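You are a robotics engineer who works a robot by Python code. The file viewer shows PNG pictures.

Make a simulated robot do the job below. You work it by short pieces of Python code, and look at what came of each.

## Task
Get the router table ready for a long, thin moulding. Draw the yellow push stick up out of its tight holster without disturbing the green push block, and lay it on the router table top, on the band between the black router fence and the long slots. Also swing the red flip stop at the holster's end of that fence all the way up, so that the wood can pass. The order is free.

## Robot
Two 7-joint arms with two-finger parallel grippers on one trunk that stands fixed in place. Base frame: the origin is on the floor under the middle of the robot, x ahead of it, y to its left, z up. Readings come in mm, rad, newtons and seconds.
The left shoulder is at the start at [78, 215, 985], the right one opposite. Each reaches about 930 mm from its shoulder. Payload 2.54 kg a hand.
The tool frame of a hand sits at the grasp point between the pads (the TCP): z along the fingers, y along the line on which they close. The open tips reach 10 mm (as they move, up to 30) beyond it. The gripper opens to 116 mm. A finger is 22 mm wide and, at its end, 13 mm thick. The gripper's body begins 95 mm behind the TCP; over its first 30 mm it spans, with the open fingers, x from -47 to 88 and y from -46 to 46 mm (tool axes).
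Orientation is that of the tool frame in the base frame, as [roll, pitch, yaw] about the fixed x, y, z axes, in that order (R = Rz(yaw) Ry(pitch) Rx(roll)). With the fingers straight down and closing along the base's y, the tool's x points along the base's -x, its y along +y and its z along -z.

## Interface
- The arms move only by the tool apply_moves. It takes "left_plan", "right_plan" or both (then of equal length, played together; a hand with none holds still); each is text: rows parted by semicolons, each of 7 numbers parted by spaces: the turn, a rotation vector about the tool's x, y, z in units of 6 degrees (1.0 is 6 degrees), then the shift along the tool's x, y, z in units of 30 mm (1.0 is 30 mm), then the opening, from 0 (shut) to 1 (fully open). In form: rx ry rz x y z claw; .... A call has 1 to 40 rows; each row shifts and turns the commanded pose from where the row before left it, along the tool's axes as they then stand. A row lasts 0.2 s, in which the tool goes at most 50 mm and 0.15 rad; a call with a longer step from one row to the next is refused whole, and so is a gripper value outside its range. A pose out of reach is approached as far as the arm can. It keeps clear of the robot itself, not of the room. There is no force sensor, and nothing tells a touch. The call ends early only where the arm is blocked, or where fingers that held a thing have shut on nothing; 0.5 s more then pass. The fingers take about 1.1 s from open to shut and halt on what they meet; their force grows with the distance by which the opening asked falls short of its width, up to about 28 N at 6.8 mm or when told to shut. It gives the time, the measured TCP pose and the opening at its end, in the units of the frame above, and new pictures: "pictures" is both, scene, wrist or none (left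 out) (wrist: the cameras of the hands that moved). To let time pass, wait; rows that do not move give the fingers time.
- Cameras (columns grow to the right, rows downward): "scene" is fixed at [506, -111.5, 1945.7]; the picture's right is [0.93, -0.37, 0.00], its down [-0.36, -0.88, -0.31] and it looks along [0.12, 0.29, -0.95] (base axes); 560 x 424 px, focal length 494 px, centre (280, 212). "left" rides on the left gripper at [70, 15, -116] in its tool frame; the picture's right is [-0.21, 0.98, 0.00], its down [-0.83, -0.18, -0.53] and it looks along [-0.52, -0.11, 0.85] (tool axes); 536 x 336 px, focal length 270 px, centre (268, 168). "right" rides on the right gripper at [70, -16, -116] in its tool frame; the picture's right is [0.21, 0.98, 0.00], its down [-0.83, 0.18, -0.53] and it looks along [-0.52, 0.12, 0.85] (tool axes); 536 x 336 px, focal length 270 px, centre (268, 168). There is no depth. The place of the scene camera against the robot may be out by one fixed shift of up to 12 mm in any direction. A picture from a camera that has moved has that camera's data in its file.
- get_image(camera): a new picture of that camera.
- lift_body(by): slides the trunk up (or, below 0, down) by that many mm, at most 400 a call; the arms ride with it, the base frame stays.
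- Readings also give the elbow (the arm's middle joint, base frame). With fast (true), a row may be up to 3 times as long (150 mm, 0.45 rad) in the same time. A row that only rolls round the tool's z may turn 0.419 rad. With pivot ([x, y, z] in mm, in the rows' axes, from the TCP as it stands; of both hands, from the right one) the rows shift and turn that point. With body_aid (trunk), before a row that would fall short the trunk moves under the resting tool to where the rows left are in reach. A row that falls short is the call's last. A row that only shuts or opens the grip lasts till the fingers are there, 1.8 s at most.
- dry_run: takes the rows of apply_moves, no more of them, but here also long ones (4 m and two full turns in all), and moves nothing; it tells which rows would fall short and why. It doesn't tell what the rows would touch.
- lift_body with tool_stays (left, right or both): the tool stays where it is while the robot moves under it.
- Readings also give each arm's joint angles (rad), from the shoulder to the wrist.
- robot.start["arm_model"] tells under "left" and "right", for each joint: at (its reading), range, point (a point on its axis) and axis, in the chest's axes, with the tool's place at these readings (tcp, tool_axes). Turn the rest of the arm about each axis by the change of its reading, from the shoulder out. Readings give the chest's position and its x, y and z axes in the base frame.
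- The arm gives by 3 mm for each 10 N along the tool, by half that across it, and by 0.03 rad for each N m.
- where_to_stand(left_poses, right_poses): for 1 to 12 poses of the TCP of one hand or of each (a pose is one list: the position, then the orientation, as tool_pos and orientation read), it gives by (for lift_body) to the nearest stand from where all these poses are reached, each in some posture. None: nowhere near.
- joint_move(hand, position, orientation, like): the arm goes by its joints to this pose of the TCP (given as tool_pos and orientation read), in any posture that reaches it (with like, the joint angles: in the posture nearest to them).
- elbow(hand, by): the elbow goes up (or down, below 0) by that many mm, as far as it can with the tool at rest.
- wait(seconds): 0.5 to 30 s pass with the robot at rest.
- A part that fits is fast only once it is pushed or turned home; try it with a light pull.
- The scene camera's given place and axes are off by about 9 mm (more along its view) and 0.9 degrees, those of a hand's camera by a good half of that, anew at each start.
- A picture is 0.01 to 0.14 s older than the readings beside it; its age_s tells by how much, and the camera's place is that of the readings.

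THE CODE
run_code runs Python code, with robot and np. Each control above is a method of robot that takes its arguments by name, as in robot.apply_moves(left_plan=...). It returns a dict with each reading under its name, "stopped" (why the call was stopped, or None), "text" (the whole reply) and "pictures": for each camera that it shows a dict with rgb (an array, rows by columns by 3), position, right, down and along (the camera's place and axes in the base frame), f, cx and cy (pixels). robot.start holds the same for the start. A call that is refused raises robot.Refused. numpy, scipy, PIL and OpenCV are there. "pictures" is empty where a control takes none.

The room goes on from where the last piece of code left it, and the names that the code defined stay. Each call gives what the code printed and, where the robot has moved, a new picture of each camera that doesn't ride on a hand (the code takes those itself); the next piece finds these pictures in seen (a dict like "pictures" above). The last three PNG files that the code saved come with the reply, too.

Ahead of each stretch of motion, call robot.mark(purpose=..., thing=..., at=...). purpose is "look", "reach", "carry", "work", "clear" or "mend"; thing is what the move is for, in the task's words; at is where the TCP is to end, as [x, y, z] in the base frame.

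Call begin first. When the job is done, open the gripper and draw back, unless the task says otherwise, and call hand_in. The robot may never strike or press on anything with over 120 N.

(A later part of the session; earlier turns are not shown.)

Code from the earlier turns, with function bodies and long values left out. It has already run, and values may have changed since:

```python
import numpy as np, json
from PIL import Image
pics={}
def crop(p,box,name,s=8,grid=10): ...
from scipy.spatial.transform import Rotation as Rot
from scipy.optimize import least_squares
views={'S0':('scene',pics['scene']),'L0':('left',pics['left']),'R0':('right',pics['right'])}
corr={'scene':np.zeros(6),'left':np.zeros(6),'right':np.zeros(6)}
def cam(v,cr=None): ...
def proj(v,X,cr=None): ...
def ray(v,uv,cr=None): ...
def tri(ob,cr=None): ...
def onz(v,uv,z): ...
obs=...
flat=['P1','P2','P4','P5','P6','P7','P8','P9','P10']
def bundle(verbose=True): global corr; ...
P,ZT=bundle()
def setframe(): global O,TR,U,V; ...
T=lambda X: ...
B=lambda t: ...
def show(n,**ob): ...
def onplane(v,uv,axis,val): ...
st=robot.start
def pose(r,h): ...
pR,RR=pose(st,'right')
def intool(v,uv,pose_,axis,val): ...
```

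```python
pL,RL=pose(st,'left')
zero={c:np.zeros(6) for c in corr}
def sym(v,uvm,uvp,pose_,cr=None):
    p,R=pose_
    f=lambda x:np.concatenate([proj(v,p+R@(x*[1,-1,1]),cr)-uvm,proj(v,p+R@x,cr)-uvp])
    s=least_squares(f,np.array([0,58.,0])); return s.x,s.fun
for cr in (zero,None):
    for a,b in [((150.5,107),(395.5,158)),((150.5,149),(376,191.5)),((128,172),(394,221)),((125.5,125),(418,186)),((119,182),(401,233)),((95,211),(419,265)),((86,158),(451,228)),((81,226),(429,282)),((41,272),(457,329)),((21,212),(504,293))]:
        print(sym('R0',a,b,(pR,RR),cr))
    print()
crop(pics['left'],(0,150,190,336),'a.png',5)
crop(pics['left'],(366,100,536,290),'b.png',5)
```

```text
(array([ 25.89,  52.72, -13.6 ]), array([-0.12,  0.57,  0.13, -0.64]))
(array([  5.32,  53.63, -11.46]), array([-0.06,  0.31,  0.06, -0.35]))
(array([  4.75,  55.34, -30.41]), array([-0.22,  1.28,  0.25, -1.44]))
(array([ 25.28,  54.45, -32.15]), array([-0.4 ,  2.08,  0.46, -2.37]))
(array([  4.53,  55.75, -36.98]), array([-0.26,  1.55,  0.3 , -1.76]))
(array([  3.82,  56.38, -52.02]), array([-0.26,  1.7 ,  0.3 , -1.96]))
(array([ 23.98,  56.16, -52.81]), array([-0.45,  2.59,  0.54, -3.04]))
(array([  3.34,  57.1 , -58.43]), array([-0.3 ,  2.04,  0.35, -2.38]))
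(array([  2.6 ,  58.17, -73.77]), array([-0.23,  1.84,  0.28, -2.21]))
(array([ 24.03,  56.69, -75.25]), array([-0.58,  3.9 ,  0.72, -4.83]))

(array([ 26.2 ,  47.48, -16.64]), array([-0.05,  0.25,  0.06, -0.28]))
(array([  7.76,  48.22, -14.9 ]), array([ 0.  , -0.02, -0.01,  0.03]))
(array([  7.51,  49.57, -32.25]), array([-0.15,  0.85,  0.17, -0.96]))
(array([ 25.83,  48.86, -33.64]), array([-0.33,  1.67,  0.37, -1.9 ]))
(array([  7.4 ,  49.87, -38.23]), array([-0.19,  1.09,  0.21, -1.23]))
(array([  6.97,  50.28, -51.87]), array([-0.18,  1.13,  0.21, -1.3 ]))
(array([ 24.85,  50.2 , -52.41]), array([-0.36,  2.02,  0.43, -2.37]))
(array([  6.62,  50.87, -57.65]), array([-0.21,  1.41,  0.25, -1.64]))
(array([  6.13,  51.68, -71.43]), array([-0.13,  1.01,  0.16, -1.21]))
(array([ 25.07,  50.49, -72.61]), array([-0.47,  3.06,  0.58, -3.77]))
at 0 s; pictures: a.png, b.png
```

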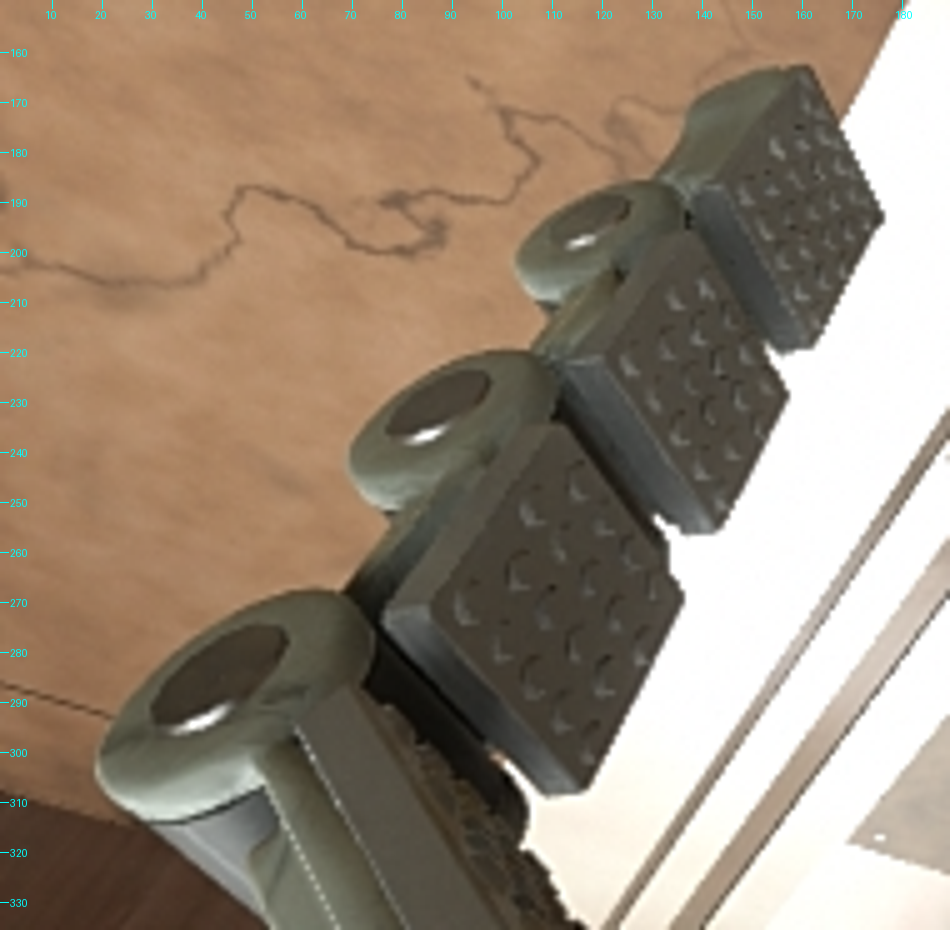

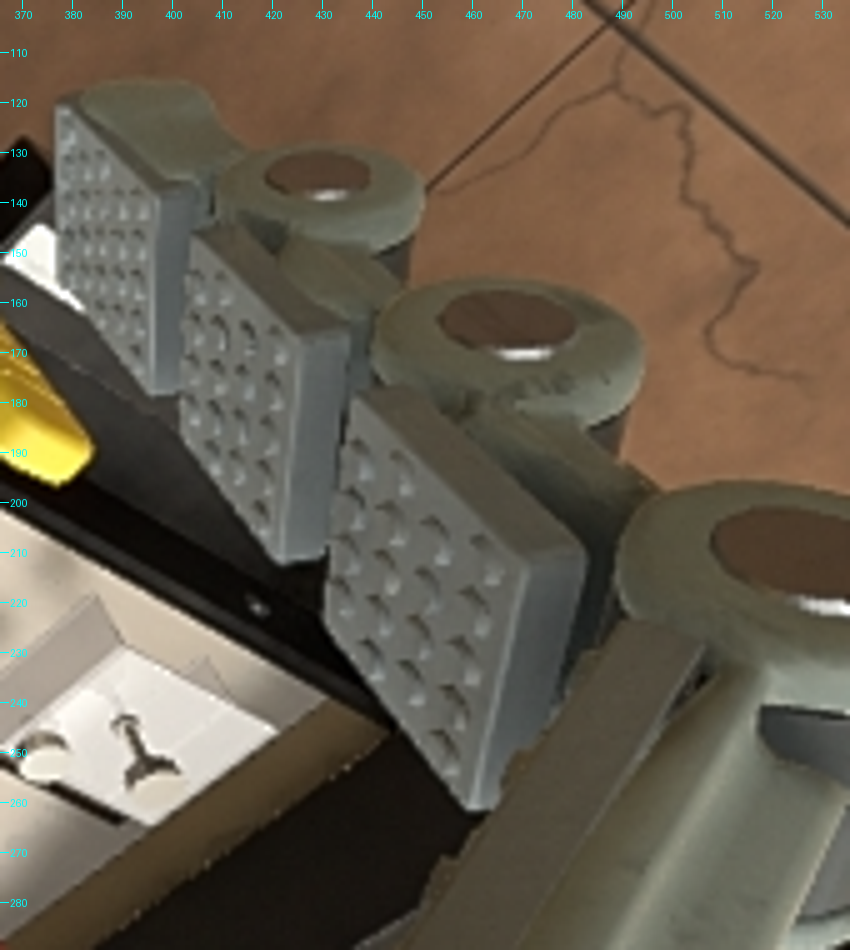

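```python
# (sx, sy, z-index, uv)
fing={'L0':[(1,-1,0,(161,163)),(-1,-1,0,(176.3,193)),(-1,-1,1,(162,219)),(1,-1,1,(144,187)),(-1,-1,2,(157.3,228.5)),(-1,-1,3,(143,256)),(1,-1,3,(120.5,221.5)),(-1,-1,4,(136.3,269)),(-1,-1,5,(116.5,308)),(1,-1,5,(86,271.5)),(1,-1,4,(112,235)),
 (1,1,0,(376.5,121)),(-1,1,0,(376.7,157)),(-1,1,1,(395.5,178)),(1,1,1,(397,139)),(-1,1,2,(401.5,186)),(-1,1,3,(422,212)),(1,1,3,(425.5,167)),(1,1,2,(403,147)),(-1,1,4,(430.3,224)),(-1,1,5,(460,261.5)),(1,1,5,(470,212)),(1,1,4,(436,179))],
'R0':[(1,-1,0,(150.3,107)),(-1,-1,0,(150.5,149)),(-1,-1,1,(128,172)),(1,-1,1,(125.5,125.5)),(-1,-1,2,(119,182)),(-1,-1,3,(95,211)),(1,-1,3,(87,158)),(1,-1,2,(115.5,135)),(-1,-1,4,(81,226)),(-1,-1,5,(41,272)),(1,-1,5,(21,212)),(1,-1,4,(71,171)),
 (1,1,0,(395.5,158)),(-1,1,0,(376,191.5)),(-1,1,1,(394,221)),(1,1,1,(418,186)),(-1,1,2,(401,233)),(-1,1,3,(419,265)),(1,1,3,(451,228)),(1,1,2,(425.5,196)),(-1,1,4,(429,282)),(-1,1,5,(457,329)),(1,1,5,(504,293)),(1,1,4,(463,242))]}
vpose={'L0':(pL,RL),'R0':(pR,RR)}
for v in vpose: print((views[v][1]['position']-vpose[v][0])@vpose[v][1])
def bundle(verbose=True):
    global corr,FG
    names=list(obs); X0=np.array([tri(obs[n]) for n in names])
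    cs=['scene','left','right']; sig={'scene':np.array([5,5,9,.009,.009,.009]),'left':np.array([3,3,6,.005,.005,.005]),'right':np.array([3,3,6,.005,.005,.005])}
    def res(x):
        cr={c:x[6*i:6*i+6] for i,c in enumerate(cs)}; X=x[27:].reshape(-1,3); r=[cr[c]/sig[c] for c in cs]
        w,y=x[19:21]; zs=x[21:27]
        r.append([(w-11)/1,(y-58.3)/0.6,(zs[0]-10)/2])
        for v in fing:
            p,R=vpose[v]
            Q=np.array([[sx*w,sy*y,zs[k]] for sx,sy,k,uv in fing[v]]); uv=np.array([a[3] for a in fing[v]])
            r.append(((proj(v,p+Q@R.T,cr)-uv)/1.5).ravel())
        for n,Xn in zip(names,X):
            for v,uv in obs[n].items(): r.append((proj(v,Xn,cr)-uv)/0.5)
            if n in flat: r.append([(Xn[2]-x[18])/0.7])
        return np.concatenate(r)
    x0=np.concatenate([corr[c] for c in cs]+[[X0[0,2]],[11,58,10,-12,-20,-40,-47,-67],X0.ravel()])
    s=least_squares(res,x0,x_scale='jac',loss='soft_l1',f_scale=2); x=s.x
    corr={c:x[6*i:6*i+6] for i,c in enumerate(cs)}
    P=dict(zip(names,x[27:].reshape(-1,3))); FG=x[19:27]
    if verbose:
        print('cost',s.cost,'table z',x[18],'finger',FG)
        for c in cs: print(c,corr[c][:3],np.degrees(corr[c][3:]))
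        for n in names: print(n,P[n],{v:np.round(proj(v,P[n])-uv,1).tolist() for v,uv in obs[n].items()})
    return P,x[18]
P,ZT=bundle(); setframe()
print(U,O)
for n in P: print(n,T(P[n]))
```

```text
[  70.99   16.14 -116.24]
[  71.86  -15.61 -116.83]
cost 36.51186395030219 table z 868.4605117139233 finger [ 10.27  58.61   9.94 -12.68 -19.76 -36.7  -43.72 -60.63]
scene [3.82 1.12 1.29] [-0.13  0.44 -0.43]
left [-0.48  0.92 -0.99] [ 0.71 -0.29 -0.  ]
right [-2.44  3.15 16.77] [ 0.42 -0.37 -0.52]
P1 [673.87 101.58 868.35] {'S0': [0.1, -0.0], 'L0': [-0.2, 0.1], 'R0': [0.3, -0.1]}
P2 [863.86 -88.81 868.54] {'S0': [0.1, -0.1], 'L0': [0.1, 0.1], 'R0': [-0.0, -0.3]}
P3 [837.51  75.59 864.5 ] {'S0': [0.1, 0.3], 'L0': [-0.0, -0.1], 'R0': [0.3, 0.2]}
P4 [420.42 285.13 868.5 ] {'S0': [0.1, -0.3], 'L0': [0.0, 0.1], 'R0': [-0.1, -0.3]}
P5 [384.28 247.97 868.45] {'S0': [-0.3, 0.2], 'L0': [0.1, -0.1], 'R0': [-0.1, 0.3]}
P6 [654.27 102.09 868.53] {'S0': [0.1, -0.1], 'L0': [-0.1, -0.1], 'R0': [0.1, -0.0]}
P7 [ 864.38 -107.89  868.3 ] {'S0': [-0.1, -0.3], 'L0': [-0.1, 0.2], 'R0': [-0.2, -0.0]}
P8 [487.2  242.98 868.46] {'S0': [-0.1, 0.1], 'L0': [0.1, 0.1], 'R0': [-0.1, -0.0]}
P9 [406.96 271.22 868.5 ] {'S0': [0.1, 0.0], 'L0': [0.1, 0.1], 'R0': [0.0, -0.2]}
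P10 [320.59 184.84 868.51] {'L0': [-0.2, -0.3], 'R0': [0.0, 0.3]}
knobR [ 673.37  368.39 1010.75] {'S0': [0.0, 0.3], 'L0': [0.2, 0.1]}
knobW [617.36 347.54 985.15] {'S0': [-0.0, -0.0], 'L0': [-0.0, -0.0]}
tapeA [455.33 455.2  847.13] {'S0': [0.2, -0.1], 'L0': [-0.1, -0.0], 'R0': [0.1, -0.1]}
tapeB [467.02 440.76 848.31] {'S0': [-0.3, -0.0], 'L0': [-0.1, -0.1], 'R0': [-0.1, 0.3]}
[ 0.71 -0.71  0.  ] [420.42 285.13   0.  ]
P1 [308.98  49.53 868.35]
P2 [577.96  49.34 868.54]
P3 [443.05 146.91 864.5 ]
P4 [  0.    0.  868.5]
P5 [  0.74 -51.83 868.45]
P6 [294.77  36.03 868.53]
P7 [591.82  36.22 868.3 ]
P8 [ 77.01  17.45 868.46]
P9 [  0.32 -19.35 868.5 ]
P10 [   0.37 -141.5   868.51]
knobR [ 119.91  237.78 1010.75]
knobW [ 95.07 183.42 985.15]
tapeA [-95.62 144.91 847.13]
tapeB [-77.15 142.98 848.31]
at 0 s; pictures: none, as the robot has not moved
```

```python
corr={c:np.concatenate([corr[c][:6],np.zeros(4)]) for c in corr}
def cam(v,cr=None):
    c,p=views[v]; k=(cr or corr)[c]
    R=np.array([p['right'],p['down'],p['along']]).T
    U_,_,Vt=np.linalg.svd(R); R=U_@Vt
    return np.array(p['position'])+R@k[:3], R@Rot.from_rotvec(k[3:6]).as_matrix(), p['f']*(1+k[6]),p['cx']-0.5+k[8],p['cy']-0.5+k[9],k[7]
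def proj(v,X,cr=None):
    o,R,f,cx,cy,k1=cam(v,cr); q=(np.asarray(X,float)-o)@R
    a=q[...,0]/q[...,2]; b=q[...,1]/q[...,2]; s=1+k1*(a*a+b*b)
    return np.stack([cx+f*a*s,cy+f*b*s],-1)
def ray(v,uv,cr=None):
    o,R,f,cx,cy,k1=cam(v,cr); d=np.array([(uv[0]-cx)/f,(uv[1]-cy)/f]); a=d.copy()
    for i in range(10): a=d/(1+k1*(a@a))
    d=R@np.array([a[0],a[1],1]); return o,d/np.linalg.norm(d)
def bundle(verbose=1,sf=0.03,sk=0.03,sc=1e-3):
    global corr,FG
    names=list(obs); X0=np.array([tri(obs[n]) for n in names])
    cs=['scene','left','right']; e=[sf,sk,sc,sc]; sig={'scene':np.array([5,5,9,.009,.009,.009]+e),'left':np.array([3,3,6,.005,.005,.005]+e),'right':np.array([3,3,6,.005,.005,.005]+e)}
    def res(x):
        cr={c:x[10*i:10*i+10] for i,c in enumerate(cs)}; X=x[39:].reshape(-1,3); r=[cr[c]/sig[c] for c in cs]
        w,y=x[31:33]; zs=x[33:39]
        r.append([(w-11)/1,(y-58.3)/0.6,(zs[0]-10)/2])
        for v in fing:
            p,R=vpose[v]
            Q=np.array([[sx*w,sy*y,zs[k]] for sx,sy,k,uv in fing[v]]); uv=np.array([a[3] for a in fing[v]])
            r.append(((proj(v,p+Q@R.T,cr)-uv)/1.2).ravel())
        for n,Xn in zip(names,X):
            for v,uv in obs[n].items(): r.append((proj(v,Xn,cr)-uv)/0.4)
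            if n in flat: r.append([(Xn[2]-x[30])/0.5])
        return np.concatenate(r)
    x0=np.concatenate([np.zeros(10) for c in cs]+[[X0[0,2]],[11,58,10,-12,-20,-40,-47,-67],X0.ravel()])
    s=least_squares(res,x0,x_scale='jac',loss='soft_l1',f_scale=2); x=s.x
    corr={c:x[10*i:10*i+10] for i,c in enumerate(cs)}
    P=dict(zip(names,x[39:].reshape(-1,3))); FG=x[31:39]
    if verbose:
        print('cost',s.cost,'table z',x[30],'+-',np.sqrt(np.linalg.pinv(s.jac.T@s.jac)[30,30]),'finger',FG,'P4',P['P4'])
        for c in cs: print(' ',c,corr[c][:3],np.degrees(corr[c][3:6]),corr[c][6:8]*100,corr[c][8:])
    if verbose>1:
        for n in names: print(n,P[n],{v:np.round(proj(v,P[n])-uv,1).tolist() for v,uv in obs[n].items()})
    return P,x[30]
for a in [(1e-4,1e-4,1e-3),(.03,1e-4,1e-3),(1e-4,.05,1e-3),(.03,.05,3),(.03,.05,1e-3)]:
    print(a); P,ZT=bundle(1,*a)
```

```text
(0.0001, 0.0001, 0.001)
cost 49.068997259380986 table z 868.2105433695073 +- 2.619581215247774 finger [ 10.26  58.64   9.99 -12.7  -19.79 -36.76 -43.79 -60.71] P4 [419.89 284.63 868.24]
  scene [4.33 1.37 1.86] [-0.16  0.39 -0.37] [0. 0.] [-0. -0.]
  left [-0.24  1.1  -1.1 ] [ 0.79 -0.39 -0.  ] [-0. -0.] [0. 0.]
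  right [-2.28  3.36 16.63] [ 0.54 -0.43 -0.52] [-0.  0.] [-0.  0.]
(0.03, 0.0001, 0.001)
cost 35.86671521356749 table z 871.1010740119146 +- 2.773464193503861 finger [ 10.23  58.64   9.83 -12.84 -19.88 -36.66 -43.59 -60.17] P4 [415.03 288.01 871.12]
  scene [2.8  1.27 0.19] [-0.02  0.36 -0.48] [-1.63 -0.  ] [-0.  0.]
  left [-1.02  1.78  2.4 ] [ 1.22 -0.05 -0.09] [-3.37  0.  ] [0. 0.]
  right [-2.74  3.25 19.09] [ 0.54 -0.29 -0.55] [-2.63  0.  ] [0. 0.]
(0.0001, 0.05, 0.001)
cost 46.42069249361436 table z 867.5786952119657 +- 2.778029220427777 finger [ 10.25  58.58  10.   -12.68 -19.77 -36.71 -43.71 -60.53] P4 [419.87 285.33 867.59]
  scene [2.29 0.99 2.43] [-0.15  0.47 -0.38] [0.   3.72] [-0. -0.]
  left [-0.52  1.23 -0.9 ] [ 0.87 -0.28 -0.04] [-0.   -0.08] [-0.  0.]
  right [-2.64  3.42 16.2 ] [ 0.59 -0.25 -0.53] [-0.   1.3] [0. 0.]
(0.03, 0.05, 3)
cost 31.19259213409974 table z 867.2057465235956 +- 3.605969174762038 finger [ 10.19  58.57  10.16 -12.67 -19.77 -36.63 -43.58 -60.18] P4 [415.04 288.17 867.23]
  scene [ 1.52  0.3  -0.74] [-0.1   0.33 -0.42] [-1.27 -0.01] [-0.89 -0.35]
  left [-0.89  2.31  1.69] [ 0.4  -0.15 -0.08] [-2.85  1.6 ] [-0.46  5.15]
  right [-2.8   3.66 18.65] [ 0.26 -0.15 -0.55] [-2.29  0.76] [0.75 2.6 ]
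(0.03, 0.05, 0.001)
cost 35.40539704960539 table z 871.6973089302785 +- 2.9241409546318198 finger [ 10.23  58.62   9.81 -12.82 -19.85 -36.6  -43.5  -60.02] P4 [415.16 287.79 871.7 ]
  scene [2.55 1.1  0.11] [-0.03  0.36 -0.48] [-1.37 -0.9 ] [-0.  0.]
  left [-0.95  1.63  2.28] [ 1.15 -0.08 -0.09] [-3.33  0.58] [0. 0.]
  right [-2.83  3.2  19.05] [ 0.52 -0.24 -0.54] [-2.7   0.45] [0. 0.]
at 0 s; pictures: none, as the robot has not moved
```

```python
P,ZT=bundle(1,0.01,1e-4,1e-3); setframe()
AM=st['arm_model']; chest=np.array(st['chest position'],float)
def fk(h,q,ch=None):
    m=AM[h]; p=np.array(m['tcp'],float); R=np.array(m['tool_axes'],float).T; pts=np.array(m['point'],float).copy()
    for i in range(6,-1,-1):
        a=np.array(m['axis'][i],float); a/=np.linalg.norm(a); c=np.array(m['point'][i],float)
        Ri=Rot.from_rotvec(a*(q[i]-m['at'][i])).as_matrix()
        p=c+Ri@(p-c); R=Ri@R; pts[i+1:]=c+(pts[i+1:]-c)@Ri.T
    ch=chest if ch is None else ch
    return p+ch,R,pts+ch
def ik(h,p,R,q0,ch=None,wmid=0.0):
    rg=np.array(AM[h]['range']); q0=np.clip(q0,rg[:,0]+.021,rg[:,1]-.021); mid=rg.mean(1); half=(rg[:,1]-rg[:,0])/2
    def f(q):
        a,b,_=fk(h,q,ch); return np.concatenate([(a-p),300*Rot.from_matrix(b@R.T).as_rotvec(),0.5*(q-q0),wmid*((q-mid)/half)**4])
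    s=least_squares(f,q0,bounds=(rg[:,0]+.02,rg[:,1]-.02),max_nfev=80); return s.x,np.linalg.norm(s.fun[:6])
def Rt(z,x):
    z=np.array(z,float); z/=np.linalg.norm(z); x=np.array(x,float); x=x-z*(x@z); x/=np.linalg.norm(x)
    return TR@np.array([x,np.cross(z,x),z]).T
rot=lambda ax,deg:Rot.from_rotvec(np.asarray(ax,float)*np.radians(deg)).as_matrix()
Z=np.array([0,0,1.])
sd=lambda a:np.sin(np.radians(a)); cd=lambda a:np.cos(np.radians(a))
def best(h,p,R,n=6):
    rg=np.array(AM[h]['range']); rs=np.random.RandomState(0); out=[]
    for i in range(n):
        q0=np.array(st[h+'_joint angles']) if i==0 else rs.uniform(rg[:,0],rg[:,1])
        q,e=ik(h,p,R,q0,wmid=3); out.append((round(e,0),-np.min(np.minimum(q-rg[:,0],rg[:,1]-q)),q))
    out.sort(key=lambda a:a[:2]); return out[0]
for h in ['left','right']:
  for al in [75,55,-45,-65]:
    Rg=rot(U,-11)@Rt([sd(al),0,-cd(al)],[0,0,1]); pg=B([-76,90,955])
    Rl=rot(V,90*np.sign(al))@Rg
    print(h,al,'grasp',best(h,pg,Rg,4),'tool z',Rl[:,2]@TR)
    for u in ([330,450] if al>0 else [180]):
        print('     lay',u,best(h,B([u,85,895]),Rl,4))
```

```text
cost 40.50249065701071 table z 869.8055093249623 +- 2.7541948474160365 finger [ 10.23  58.58  10.01 -12.66 -19.72 -36.56 -43.51 -60.2 ] P4 [416.48 287.14 869.82]
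  scene [ 3.63  1.66 -3.07] [-0.04  0.34 -0.45] [-0.68 -0.  ] [-0. -0.]
  left [-0.85  1.6   1.57] [ 1.13 -0.13 -0.07] [-2.37  0.  ] [-0.  0.]
  right [-2.68  3.25 18.43] [ 0.56 -0.3  -0.55] [-1.7  0. ] [0. 0.]
left 75 grasp (np.float64(0.0), np.float64(-0.5216766942409168), array([ 1.76,  2.04, -1.6 ,  1.99, -0.46,  0.97, -0.98])) tool z [-0.25 -0.05 -0.97]
     lay 330 (np.float64(15.0), np.float64(-0.02782495885166769), array([ 1.77, -0.25,  1.49,  0.12,  1.56,  1.98, -0.5 ]))
     lay 450 (np.float64(96.0), np.float64(-0.08270729009806485), array([ 1.72, -0.31,  0.67,  0.12,  2.41,  1.86, -0.38]))
left 55 grasp (np.float64(0.0), np.float64(-0.5828215676118773), array([ 1.61,  1.9 , -1.3 ,  1.93, -0.73,  1.22, -0.67])) tool z [-0.56 -0.11 -0.82]
     lay 330 (np.float64(71.0), np.float64(-0.02000000000000024), array([ 1.86, -0.32,  2.55,  0.31,  0.37,  1.99, -0.54]))
     lay 450 (np.float64(154.0), np.float64(-0.020052400513647095), array([ 1.76, -0.37,  1.9 ,  0.12,  1.06,  1.99, -0.43]))
left -45 grasp (np.float64(10.0), np.float64(-0.020000000000000073), array([ 1.31, -0.38,  0.8 ,  1.57,  0.96,  1.99,  0.79])) tool z [ 0.69 -0.13 -0.71]
     lay 180 (np.float64(0.0), np.float64(-0.3282390041859444), array([ 1.87,  1.19, -1.73,  1.79, -1.11,  0.94,  2.67]))
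left -65 grasp (np.float64(0.0), np.float64(-0.020000000000019336), array([ 1.05, -0.32,  0.53,  1.56,  0.91,  1.99,  0.72])) tool z [ 0.41 -0.08 -0.91]
     lay 180 (np.float64(0.0), np.float64(-0.19238176572487964), array([ 2.03,  0.98, -1.85,  1.67, -1.17,  1.24,  2.81]))
right 75 grasp (np.float64(297.0), np.float64(-0.020000000000000073), array([ 1.19, -0.38, -1.44,  1.52,  2.84,  1.99,  1.33])) tool z [-0.25 -0.05 -0.97]
     lay 330 (np.float64(51.0), np.float64(-0.06350113360990156), array([ 1.78, -0.34, -1.63,  0.12, -1.19,  1.77,  1.12]))
     lay 450 (np.float64(92.0), np.float64(-0.08302108553177992), array([ 1.77, -0.2 , -1.75,  0.12, -1.12,  1.71,  0.97]))
right 55 grasp (np.float64(316.0), np.float64(-0.020000000000000073), array([ 1.  , -0.38, -1.29,  1.59,  2.84,  1.99,  1.43])) tool z [-0.56 -0.11 -0.82]
     lay 330 (np.float64(82.0), np.float64(-0.08363000770575554), array([ 1.72, -0.26, -1.45,  0.12, -1.09,  1.87,  1.14]))
     lay 450 (np.float64(130.0), np.float64(-0.08275314342151145), array([ 1.74, -0.13, -1.87,  0.12, -0.73,  1.82,  1.  ]))
right -45 grasp (np.float64(62.0), np.float64(-0.020000000018140396), array([ 1.83, -0.38, -1.57,  0.79, -0.55,  1.37, -1.08])) tool z [ 0.69 -0.13 -0.71]
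     lay 180 (np.float64(81.0), np.float64(-0.020000000055454104), array([ 1.78, -0.38, -1.57,  0.98, -2.01,  1.96, -1.  ]))
right -65 grasp (np.float64(37.0), np.float64(-0.02000000003693536), array([ 1.7 , -0.38, -1.57,  0.71, -0.34,  1.31, -1.21])) tool z [ 0.41 -0.08 -0.91]
     lay 180 (np.float64(51.0), np.float64(-0.0200000000011733), array([ 1.84, -0.38, -1.57,  0.82, -1.7 ,  1.8 , -1.03]))
at 0 s; pictures: none, as the robot has not moved
```

```python
from scipy.spatial.transform import Slerp
from scipy.interpolate import CubicSpline
R0=np.diag([-1.,1,-1])
cmd={'left':(np.array([272.2,303.5,1165.1]),R0.copy(),1.0),'right':(np.array([407.1,-4.6,1220.1]),R0.copy(),1.0)}
def rows(h,poses,start=None):
    p,R,_=start or cmd[h]; out=[]
    for (p2,R2,g) in poses:
        rv=np.degrees(Rot.from_matrix(R.T@R2).as_rotvec())/6; t=R.T@(p2-p)/30
        out.append(' '.join('%.5f'%a for a in list(rv)+list(t)+[g])); p,R=p2,R2
    return '; '.join(out)
def ease(s,k=0.5): return (1-k)*s+k*(3*s*s-2*s**3)
def path(a,b,n,via=None,k=0.5,rot_rng=(0,1),g_rng=(0,1)):
    sl=Slerp([0,1],Rot.from_matrix([a[1],b[1]])); pts=[a[0]]+list(via or [])+[b[0]]; out=[]
    for i in range(1,n+1):
        s=ease(i/n,k); q=[np.array(x,float) for x in pts]
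        while len(q)>1: q=[(1-s)*x+s*y for x,y in zip(q,q[1:])]
        fr=lambda r:float(np.clip((s-r[0])/(r[1]-r[0]),0,1))
        out.append((q[0],sl(fr(rot_rng)).as_matrix(),a[2]+(b[2]-a[2])*fr(g_rng)))
    return out
def steps(a,ps):
    l=[a]+ps; return max(np.linalg.norm(y[0]-x[0]) for x,y in zip(l,l[1:])),max(Rot.from_matrix(x[1].T@y[1]).magnitude() for x,y in zip(l,l[1:]))
nv=[0]
def snap(r=None,cams=('scene','left','right')):
    nv[0]+=1
    for c in cams:
        rr=r if (r is not None and c in r['pictures']) else robot.get_image(camera=c)
        k=c[0].upper()+str(nv[0]); views[k]=(c,rr['pictures'][c])
        if c!='scene' and r is not None: vpose[k]=pose(r,c)
    print('views',nv[0])
def go(h,poses,**kw):
    global last
    r=robot.apply_moves(**{h+'_plan':rows(h,poses)},**kw); last=r
    cmd[h]=poses[-1]; p,R=pose(r,h)
    print('stopped',r['stopped'],'t',r['t'],'tcp',T(p),'err',(p-cmd[h][0])@TR,'rot err deg',np.degrees(Rot.from_matrix(R@cmd[h][1].T).as_rotvec())@TR,'open',r[h+'_opening'])
    print('q',r[h+'_joint angles'],'elbow',r[h+'_elbow'],'chest',r['chest position'])
    if r['stopped']: print(r['text'])
    snap(r); return r
def full(v,name,s=2):
    im=Image.fromarray(views[v][1]['rgb']); im.resize((im.width*s,im.height*s),Image.LANCZOS).save(name)
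show('stick top',S0=(150.8,142.5),L0=(374,189.5))
show('neck front outer',S0=(151,169.5),L0=(345.5,147.5),R0=(518,113.5))
show('neck front inner',S0=(155.5,170.5),L0=(339.8,152),R0=(509,118))
show('holster front outer',S0=(153.3,190),L0=(325.3,115.5),R0=(481.5,84))
Rg=rot(U,-12)@Rt([1,0,0],[0,0,1])
pre=(B([-165,88,952]),Rg,0.7)
pa=path(cmd['left'],pre,24,via=[B([-210,-10,1100]),B([-230,88,960])],k=0.4)
print(steps(cmd['left'],pa))
gr=(B([-95,88,950]),Rg,0.7); up=(B([-95,88,1130]),Rg,0.7); Rl=rot(V,90)@Rg
rest=[gr,up,(B([100,60,1130]),rot(V,60)@Rg,.7),(B([300,70,1000]),Rl,.7),(B([310,75,900]),Rl,.7)]
r=robot.dry_run(left_plan=rows('left',pa+rest)); print(r['text']); print(r.keys())
q=np.array(st['left_joint angles'])
for ps in pa[2::3]+rest:
    q,e=ik('left',ps[0],ps[1],q,wmid=0.5); _,_,pts=fk('left',q); print(T(ps[0]),ps[1][:,2]@TR,q,round(e,1),'elb',T(pts[3]),'wr',T(pts[5]))
```

```text
stick top [ -76.25   97.67 1000.35] [ 431.64  410.12 1000.35] {'S0': [0.1, 1.0], 'L0': [0.5, 0.2]}
neck front outer [-82.62  67.86 919.73] [406.06 393.55 919.73] {'S0': [-0.2, -0.4], 'L0': [-0.4, -0.4], 'R0': [-0.0, 0.5]}
neck front inner [-71.14  68.74 917.74] [414.8  386.06 917.74] {'S0': [0.2, 0.5], 'L0': [0.5, 0.4], 'R0': [0.0, -0.4]}
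holster front outer [-89.39  45.31 829.83] [385.33 382.39 829.83] {'S0': [-0.4, 0.5], 'L0': [0.2, -0.1], 'R0': [-0.1, 0.5]}
(np.float64(18.631959015938946), 0.13669609942130811)
every row is in reach
dict_keys(['stopped', 'text', 'every row is in reach', 'pictures'])
[-138.29  -67.86 1145.35] [ 0.07 -0.17 -0.98] [ 0.42  2.38  0.2   1.76 -0.42  1.99 -2.59] 0.0 elb [-418.47 -183.46 1228.34] wr [-153.84  -28.33 1376.37]
[-164.61  -37.91 1115.44] [ 0.19 -0.36 -0.91] [ 0.49  2.28 -0.03  1.72 -0.38  1.99 -2.47] 0.0 elb [-440.64 -164.63 1195.1 ] wr [-209.54   45.94 1330.21]
[-186.56   -4.12 1077.66] [ 0.37 -0.51 -0.78] [ 0.59  2.19 -0.33  1.65 -0.31  1.95 -2.34] 0.0 elb [-459.86 -152.78 1160.92] wr [-274.25  115.01 1260.13]
[-199.82   28.94 1037.14] [ 0.58 -0.56 -0.58] [ 0.68  2.14 -0.66  1.59 -0.19  1.87 -2.23] 0.0 elb [-473.02 -148.07 1134.33] wr [-336.9   161.58 1174.23]
[-202.41   56.68 1000.39] [ 0.78 -0.51 -0.37] [ 0.77  2.12 -0.95  1.57 -0.03  1.75 -2.12] 0.0 elb [-483.21 -149.22 1114.24] wr [-384.87  175.82 1088.1 ]
[-195.     75.83  973.  ] [ 0.91 -0.36 -0.19] [ 0.85  2.13 -1.2   1.63  0.15  1.58 -2.02] 0.0 elb [-492.29 -159.48 1103.52] wr [-409.77  159.69 1017.95]
[-180.82   85.59  957.42] [ 0.98 -0.17 -0.07] [ 0.9   2.17 -1.36  1.76  0.32  1.38 -1.93] 0.0 elb [-500.23 -177.63 1101.51] wr [-411.84  125.15  972.98]
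[-165.   88.  952.] [1. 0. 0.] [ 0.95  2.23 -1.45  1.9   0.45  1.2  -1.87] 0.0 elb [-506.28 -198.07 1103.11] wr [-399.9    88.02  951.98]
[-95.  88. 950.] [ 1. -0. -0.] [ 0.97  2.14 -1.38  2.01  0.46  0.98 -1.87] 0.0 elb [-503.73 -171.82 1085.13] wr [-329.9    88.02  949.98]
[ -95.   88. 1130.] [ 1. -0. -0.] [ 0.92  2.27 -0.9   1.92  0.43  0.99 -1.37] 0.0 elb [-500.31 -206.81 1123.77] wr [-329.9    88.02 1129.98]
[ 100.   60. 1130.] [ 0.5  -0.   -0.87] [-0.07  2.55  0.3   1.54 -0.31  1.25 -0.38] 0.0 elb [-296.67 -126.56 1276.51] wr [ -17.47   60.02 1333.42]
[ 300.   70. 1000.] [ 0.  0. -1.] [-1.13  2.55  1.52  1.31 -1.27  1.69  0.17] 80.9 elb [-123.38   30.21 1112.5 ] wr [ 200.66   60.67 1212.86]
[310.  75. 900.] [ 0.  0. -1.] [-1.13  2.55  1.28  1.38 -1.22  1.46  0.17] 74.9 elb [-122.73   31.79 1108.09] wr [ 215.56   65.58 1128.59]
at 0 s; pictures: scene
```

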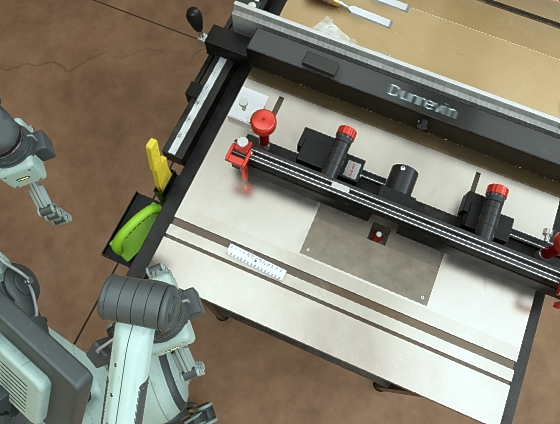

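```python
robot.mark(purpose='reach',thing='yellow push stick',at=B([-95,88,950]).tolist())
r=go('left',pa,pictures='both')
full('L1','a.png'); full('S1','b.png')
```

```text
stopped None t 5.2 tcp [-165.15   86.37  951.6 ] err [-0.15 -1.63 -0.4 ] rot err deg [-0.02  0.15  0.1 ] open 82.8
q [0.805, 2.243, -1.405, 1.897, 0.541, 1.246, -1.955] elbow [-65.3, 501.3, 1128.1] chest [47.8, 0.7, 985.3]
views 1
at 5 s; pictures: scene, a.png, b.png
```

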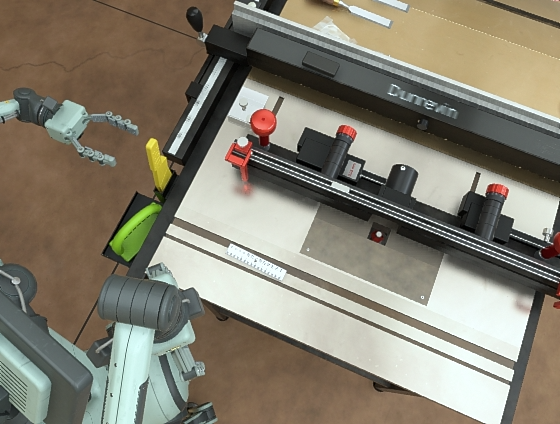

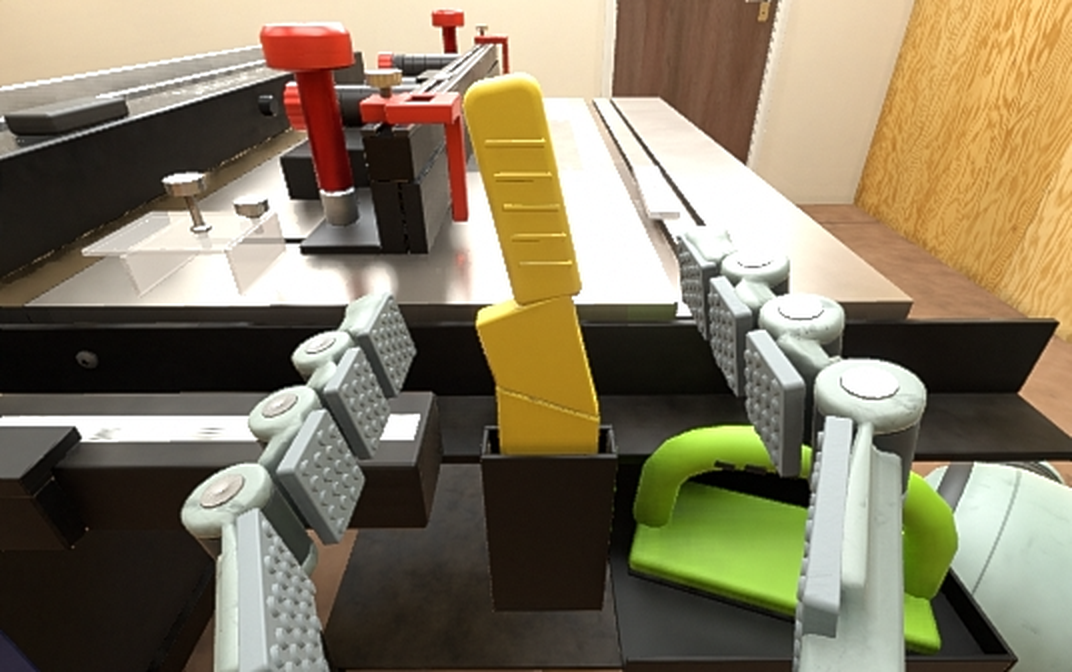

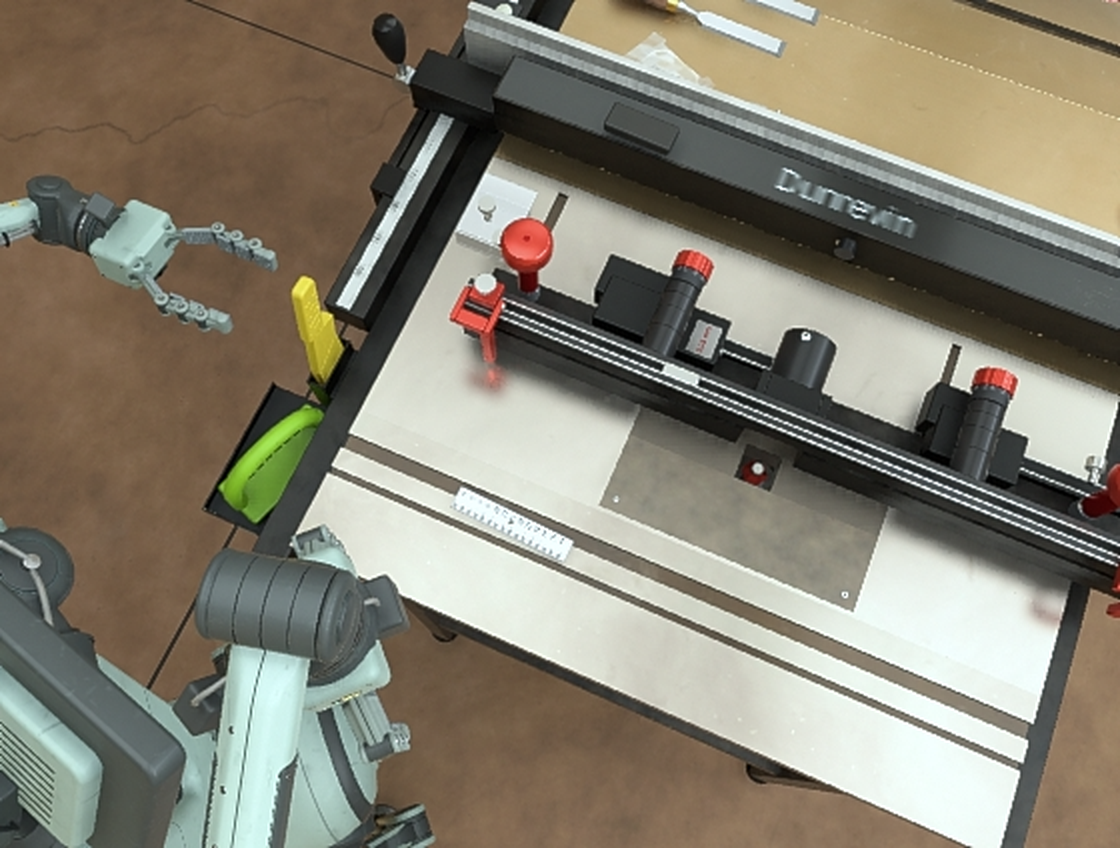

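```python
crop(views['L1'][1],(120,0,290,135),'a.png',8)
crop(views['L1'][1],(180,120,330,315),'b.png',6)
crop(views['L1'][1],(270,35,470,175),'c.png',6)
for n in P: print(n,proj('L1',P[n]))
```

```text
P1 [286.49  86.56]
P2 [281.49  63.91]
P3 [246.46  75.06]
P4 [343.26 153.04]
P5 [386.66 152.59]
P6 [293.18  88.17]
P7 [285.54  63.14]
P8 [318.18 127.84]
P9 [359.48 152.85]
P10 [462.11 152.37]
knobR [153.78  13.88]
knobW [193.78  37.18]
tapeA [207.29 223.47]
tapeB [212.88 209.32]
at 5 s; pictures: a.png, b.png, c.png
```

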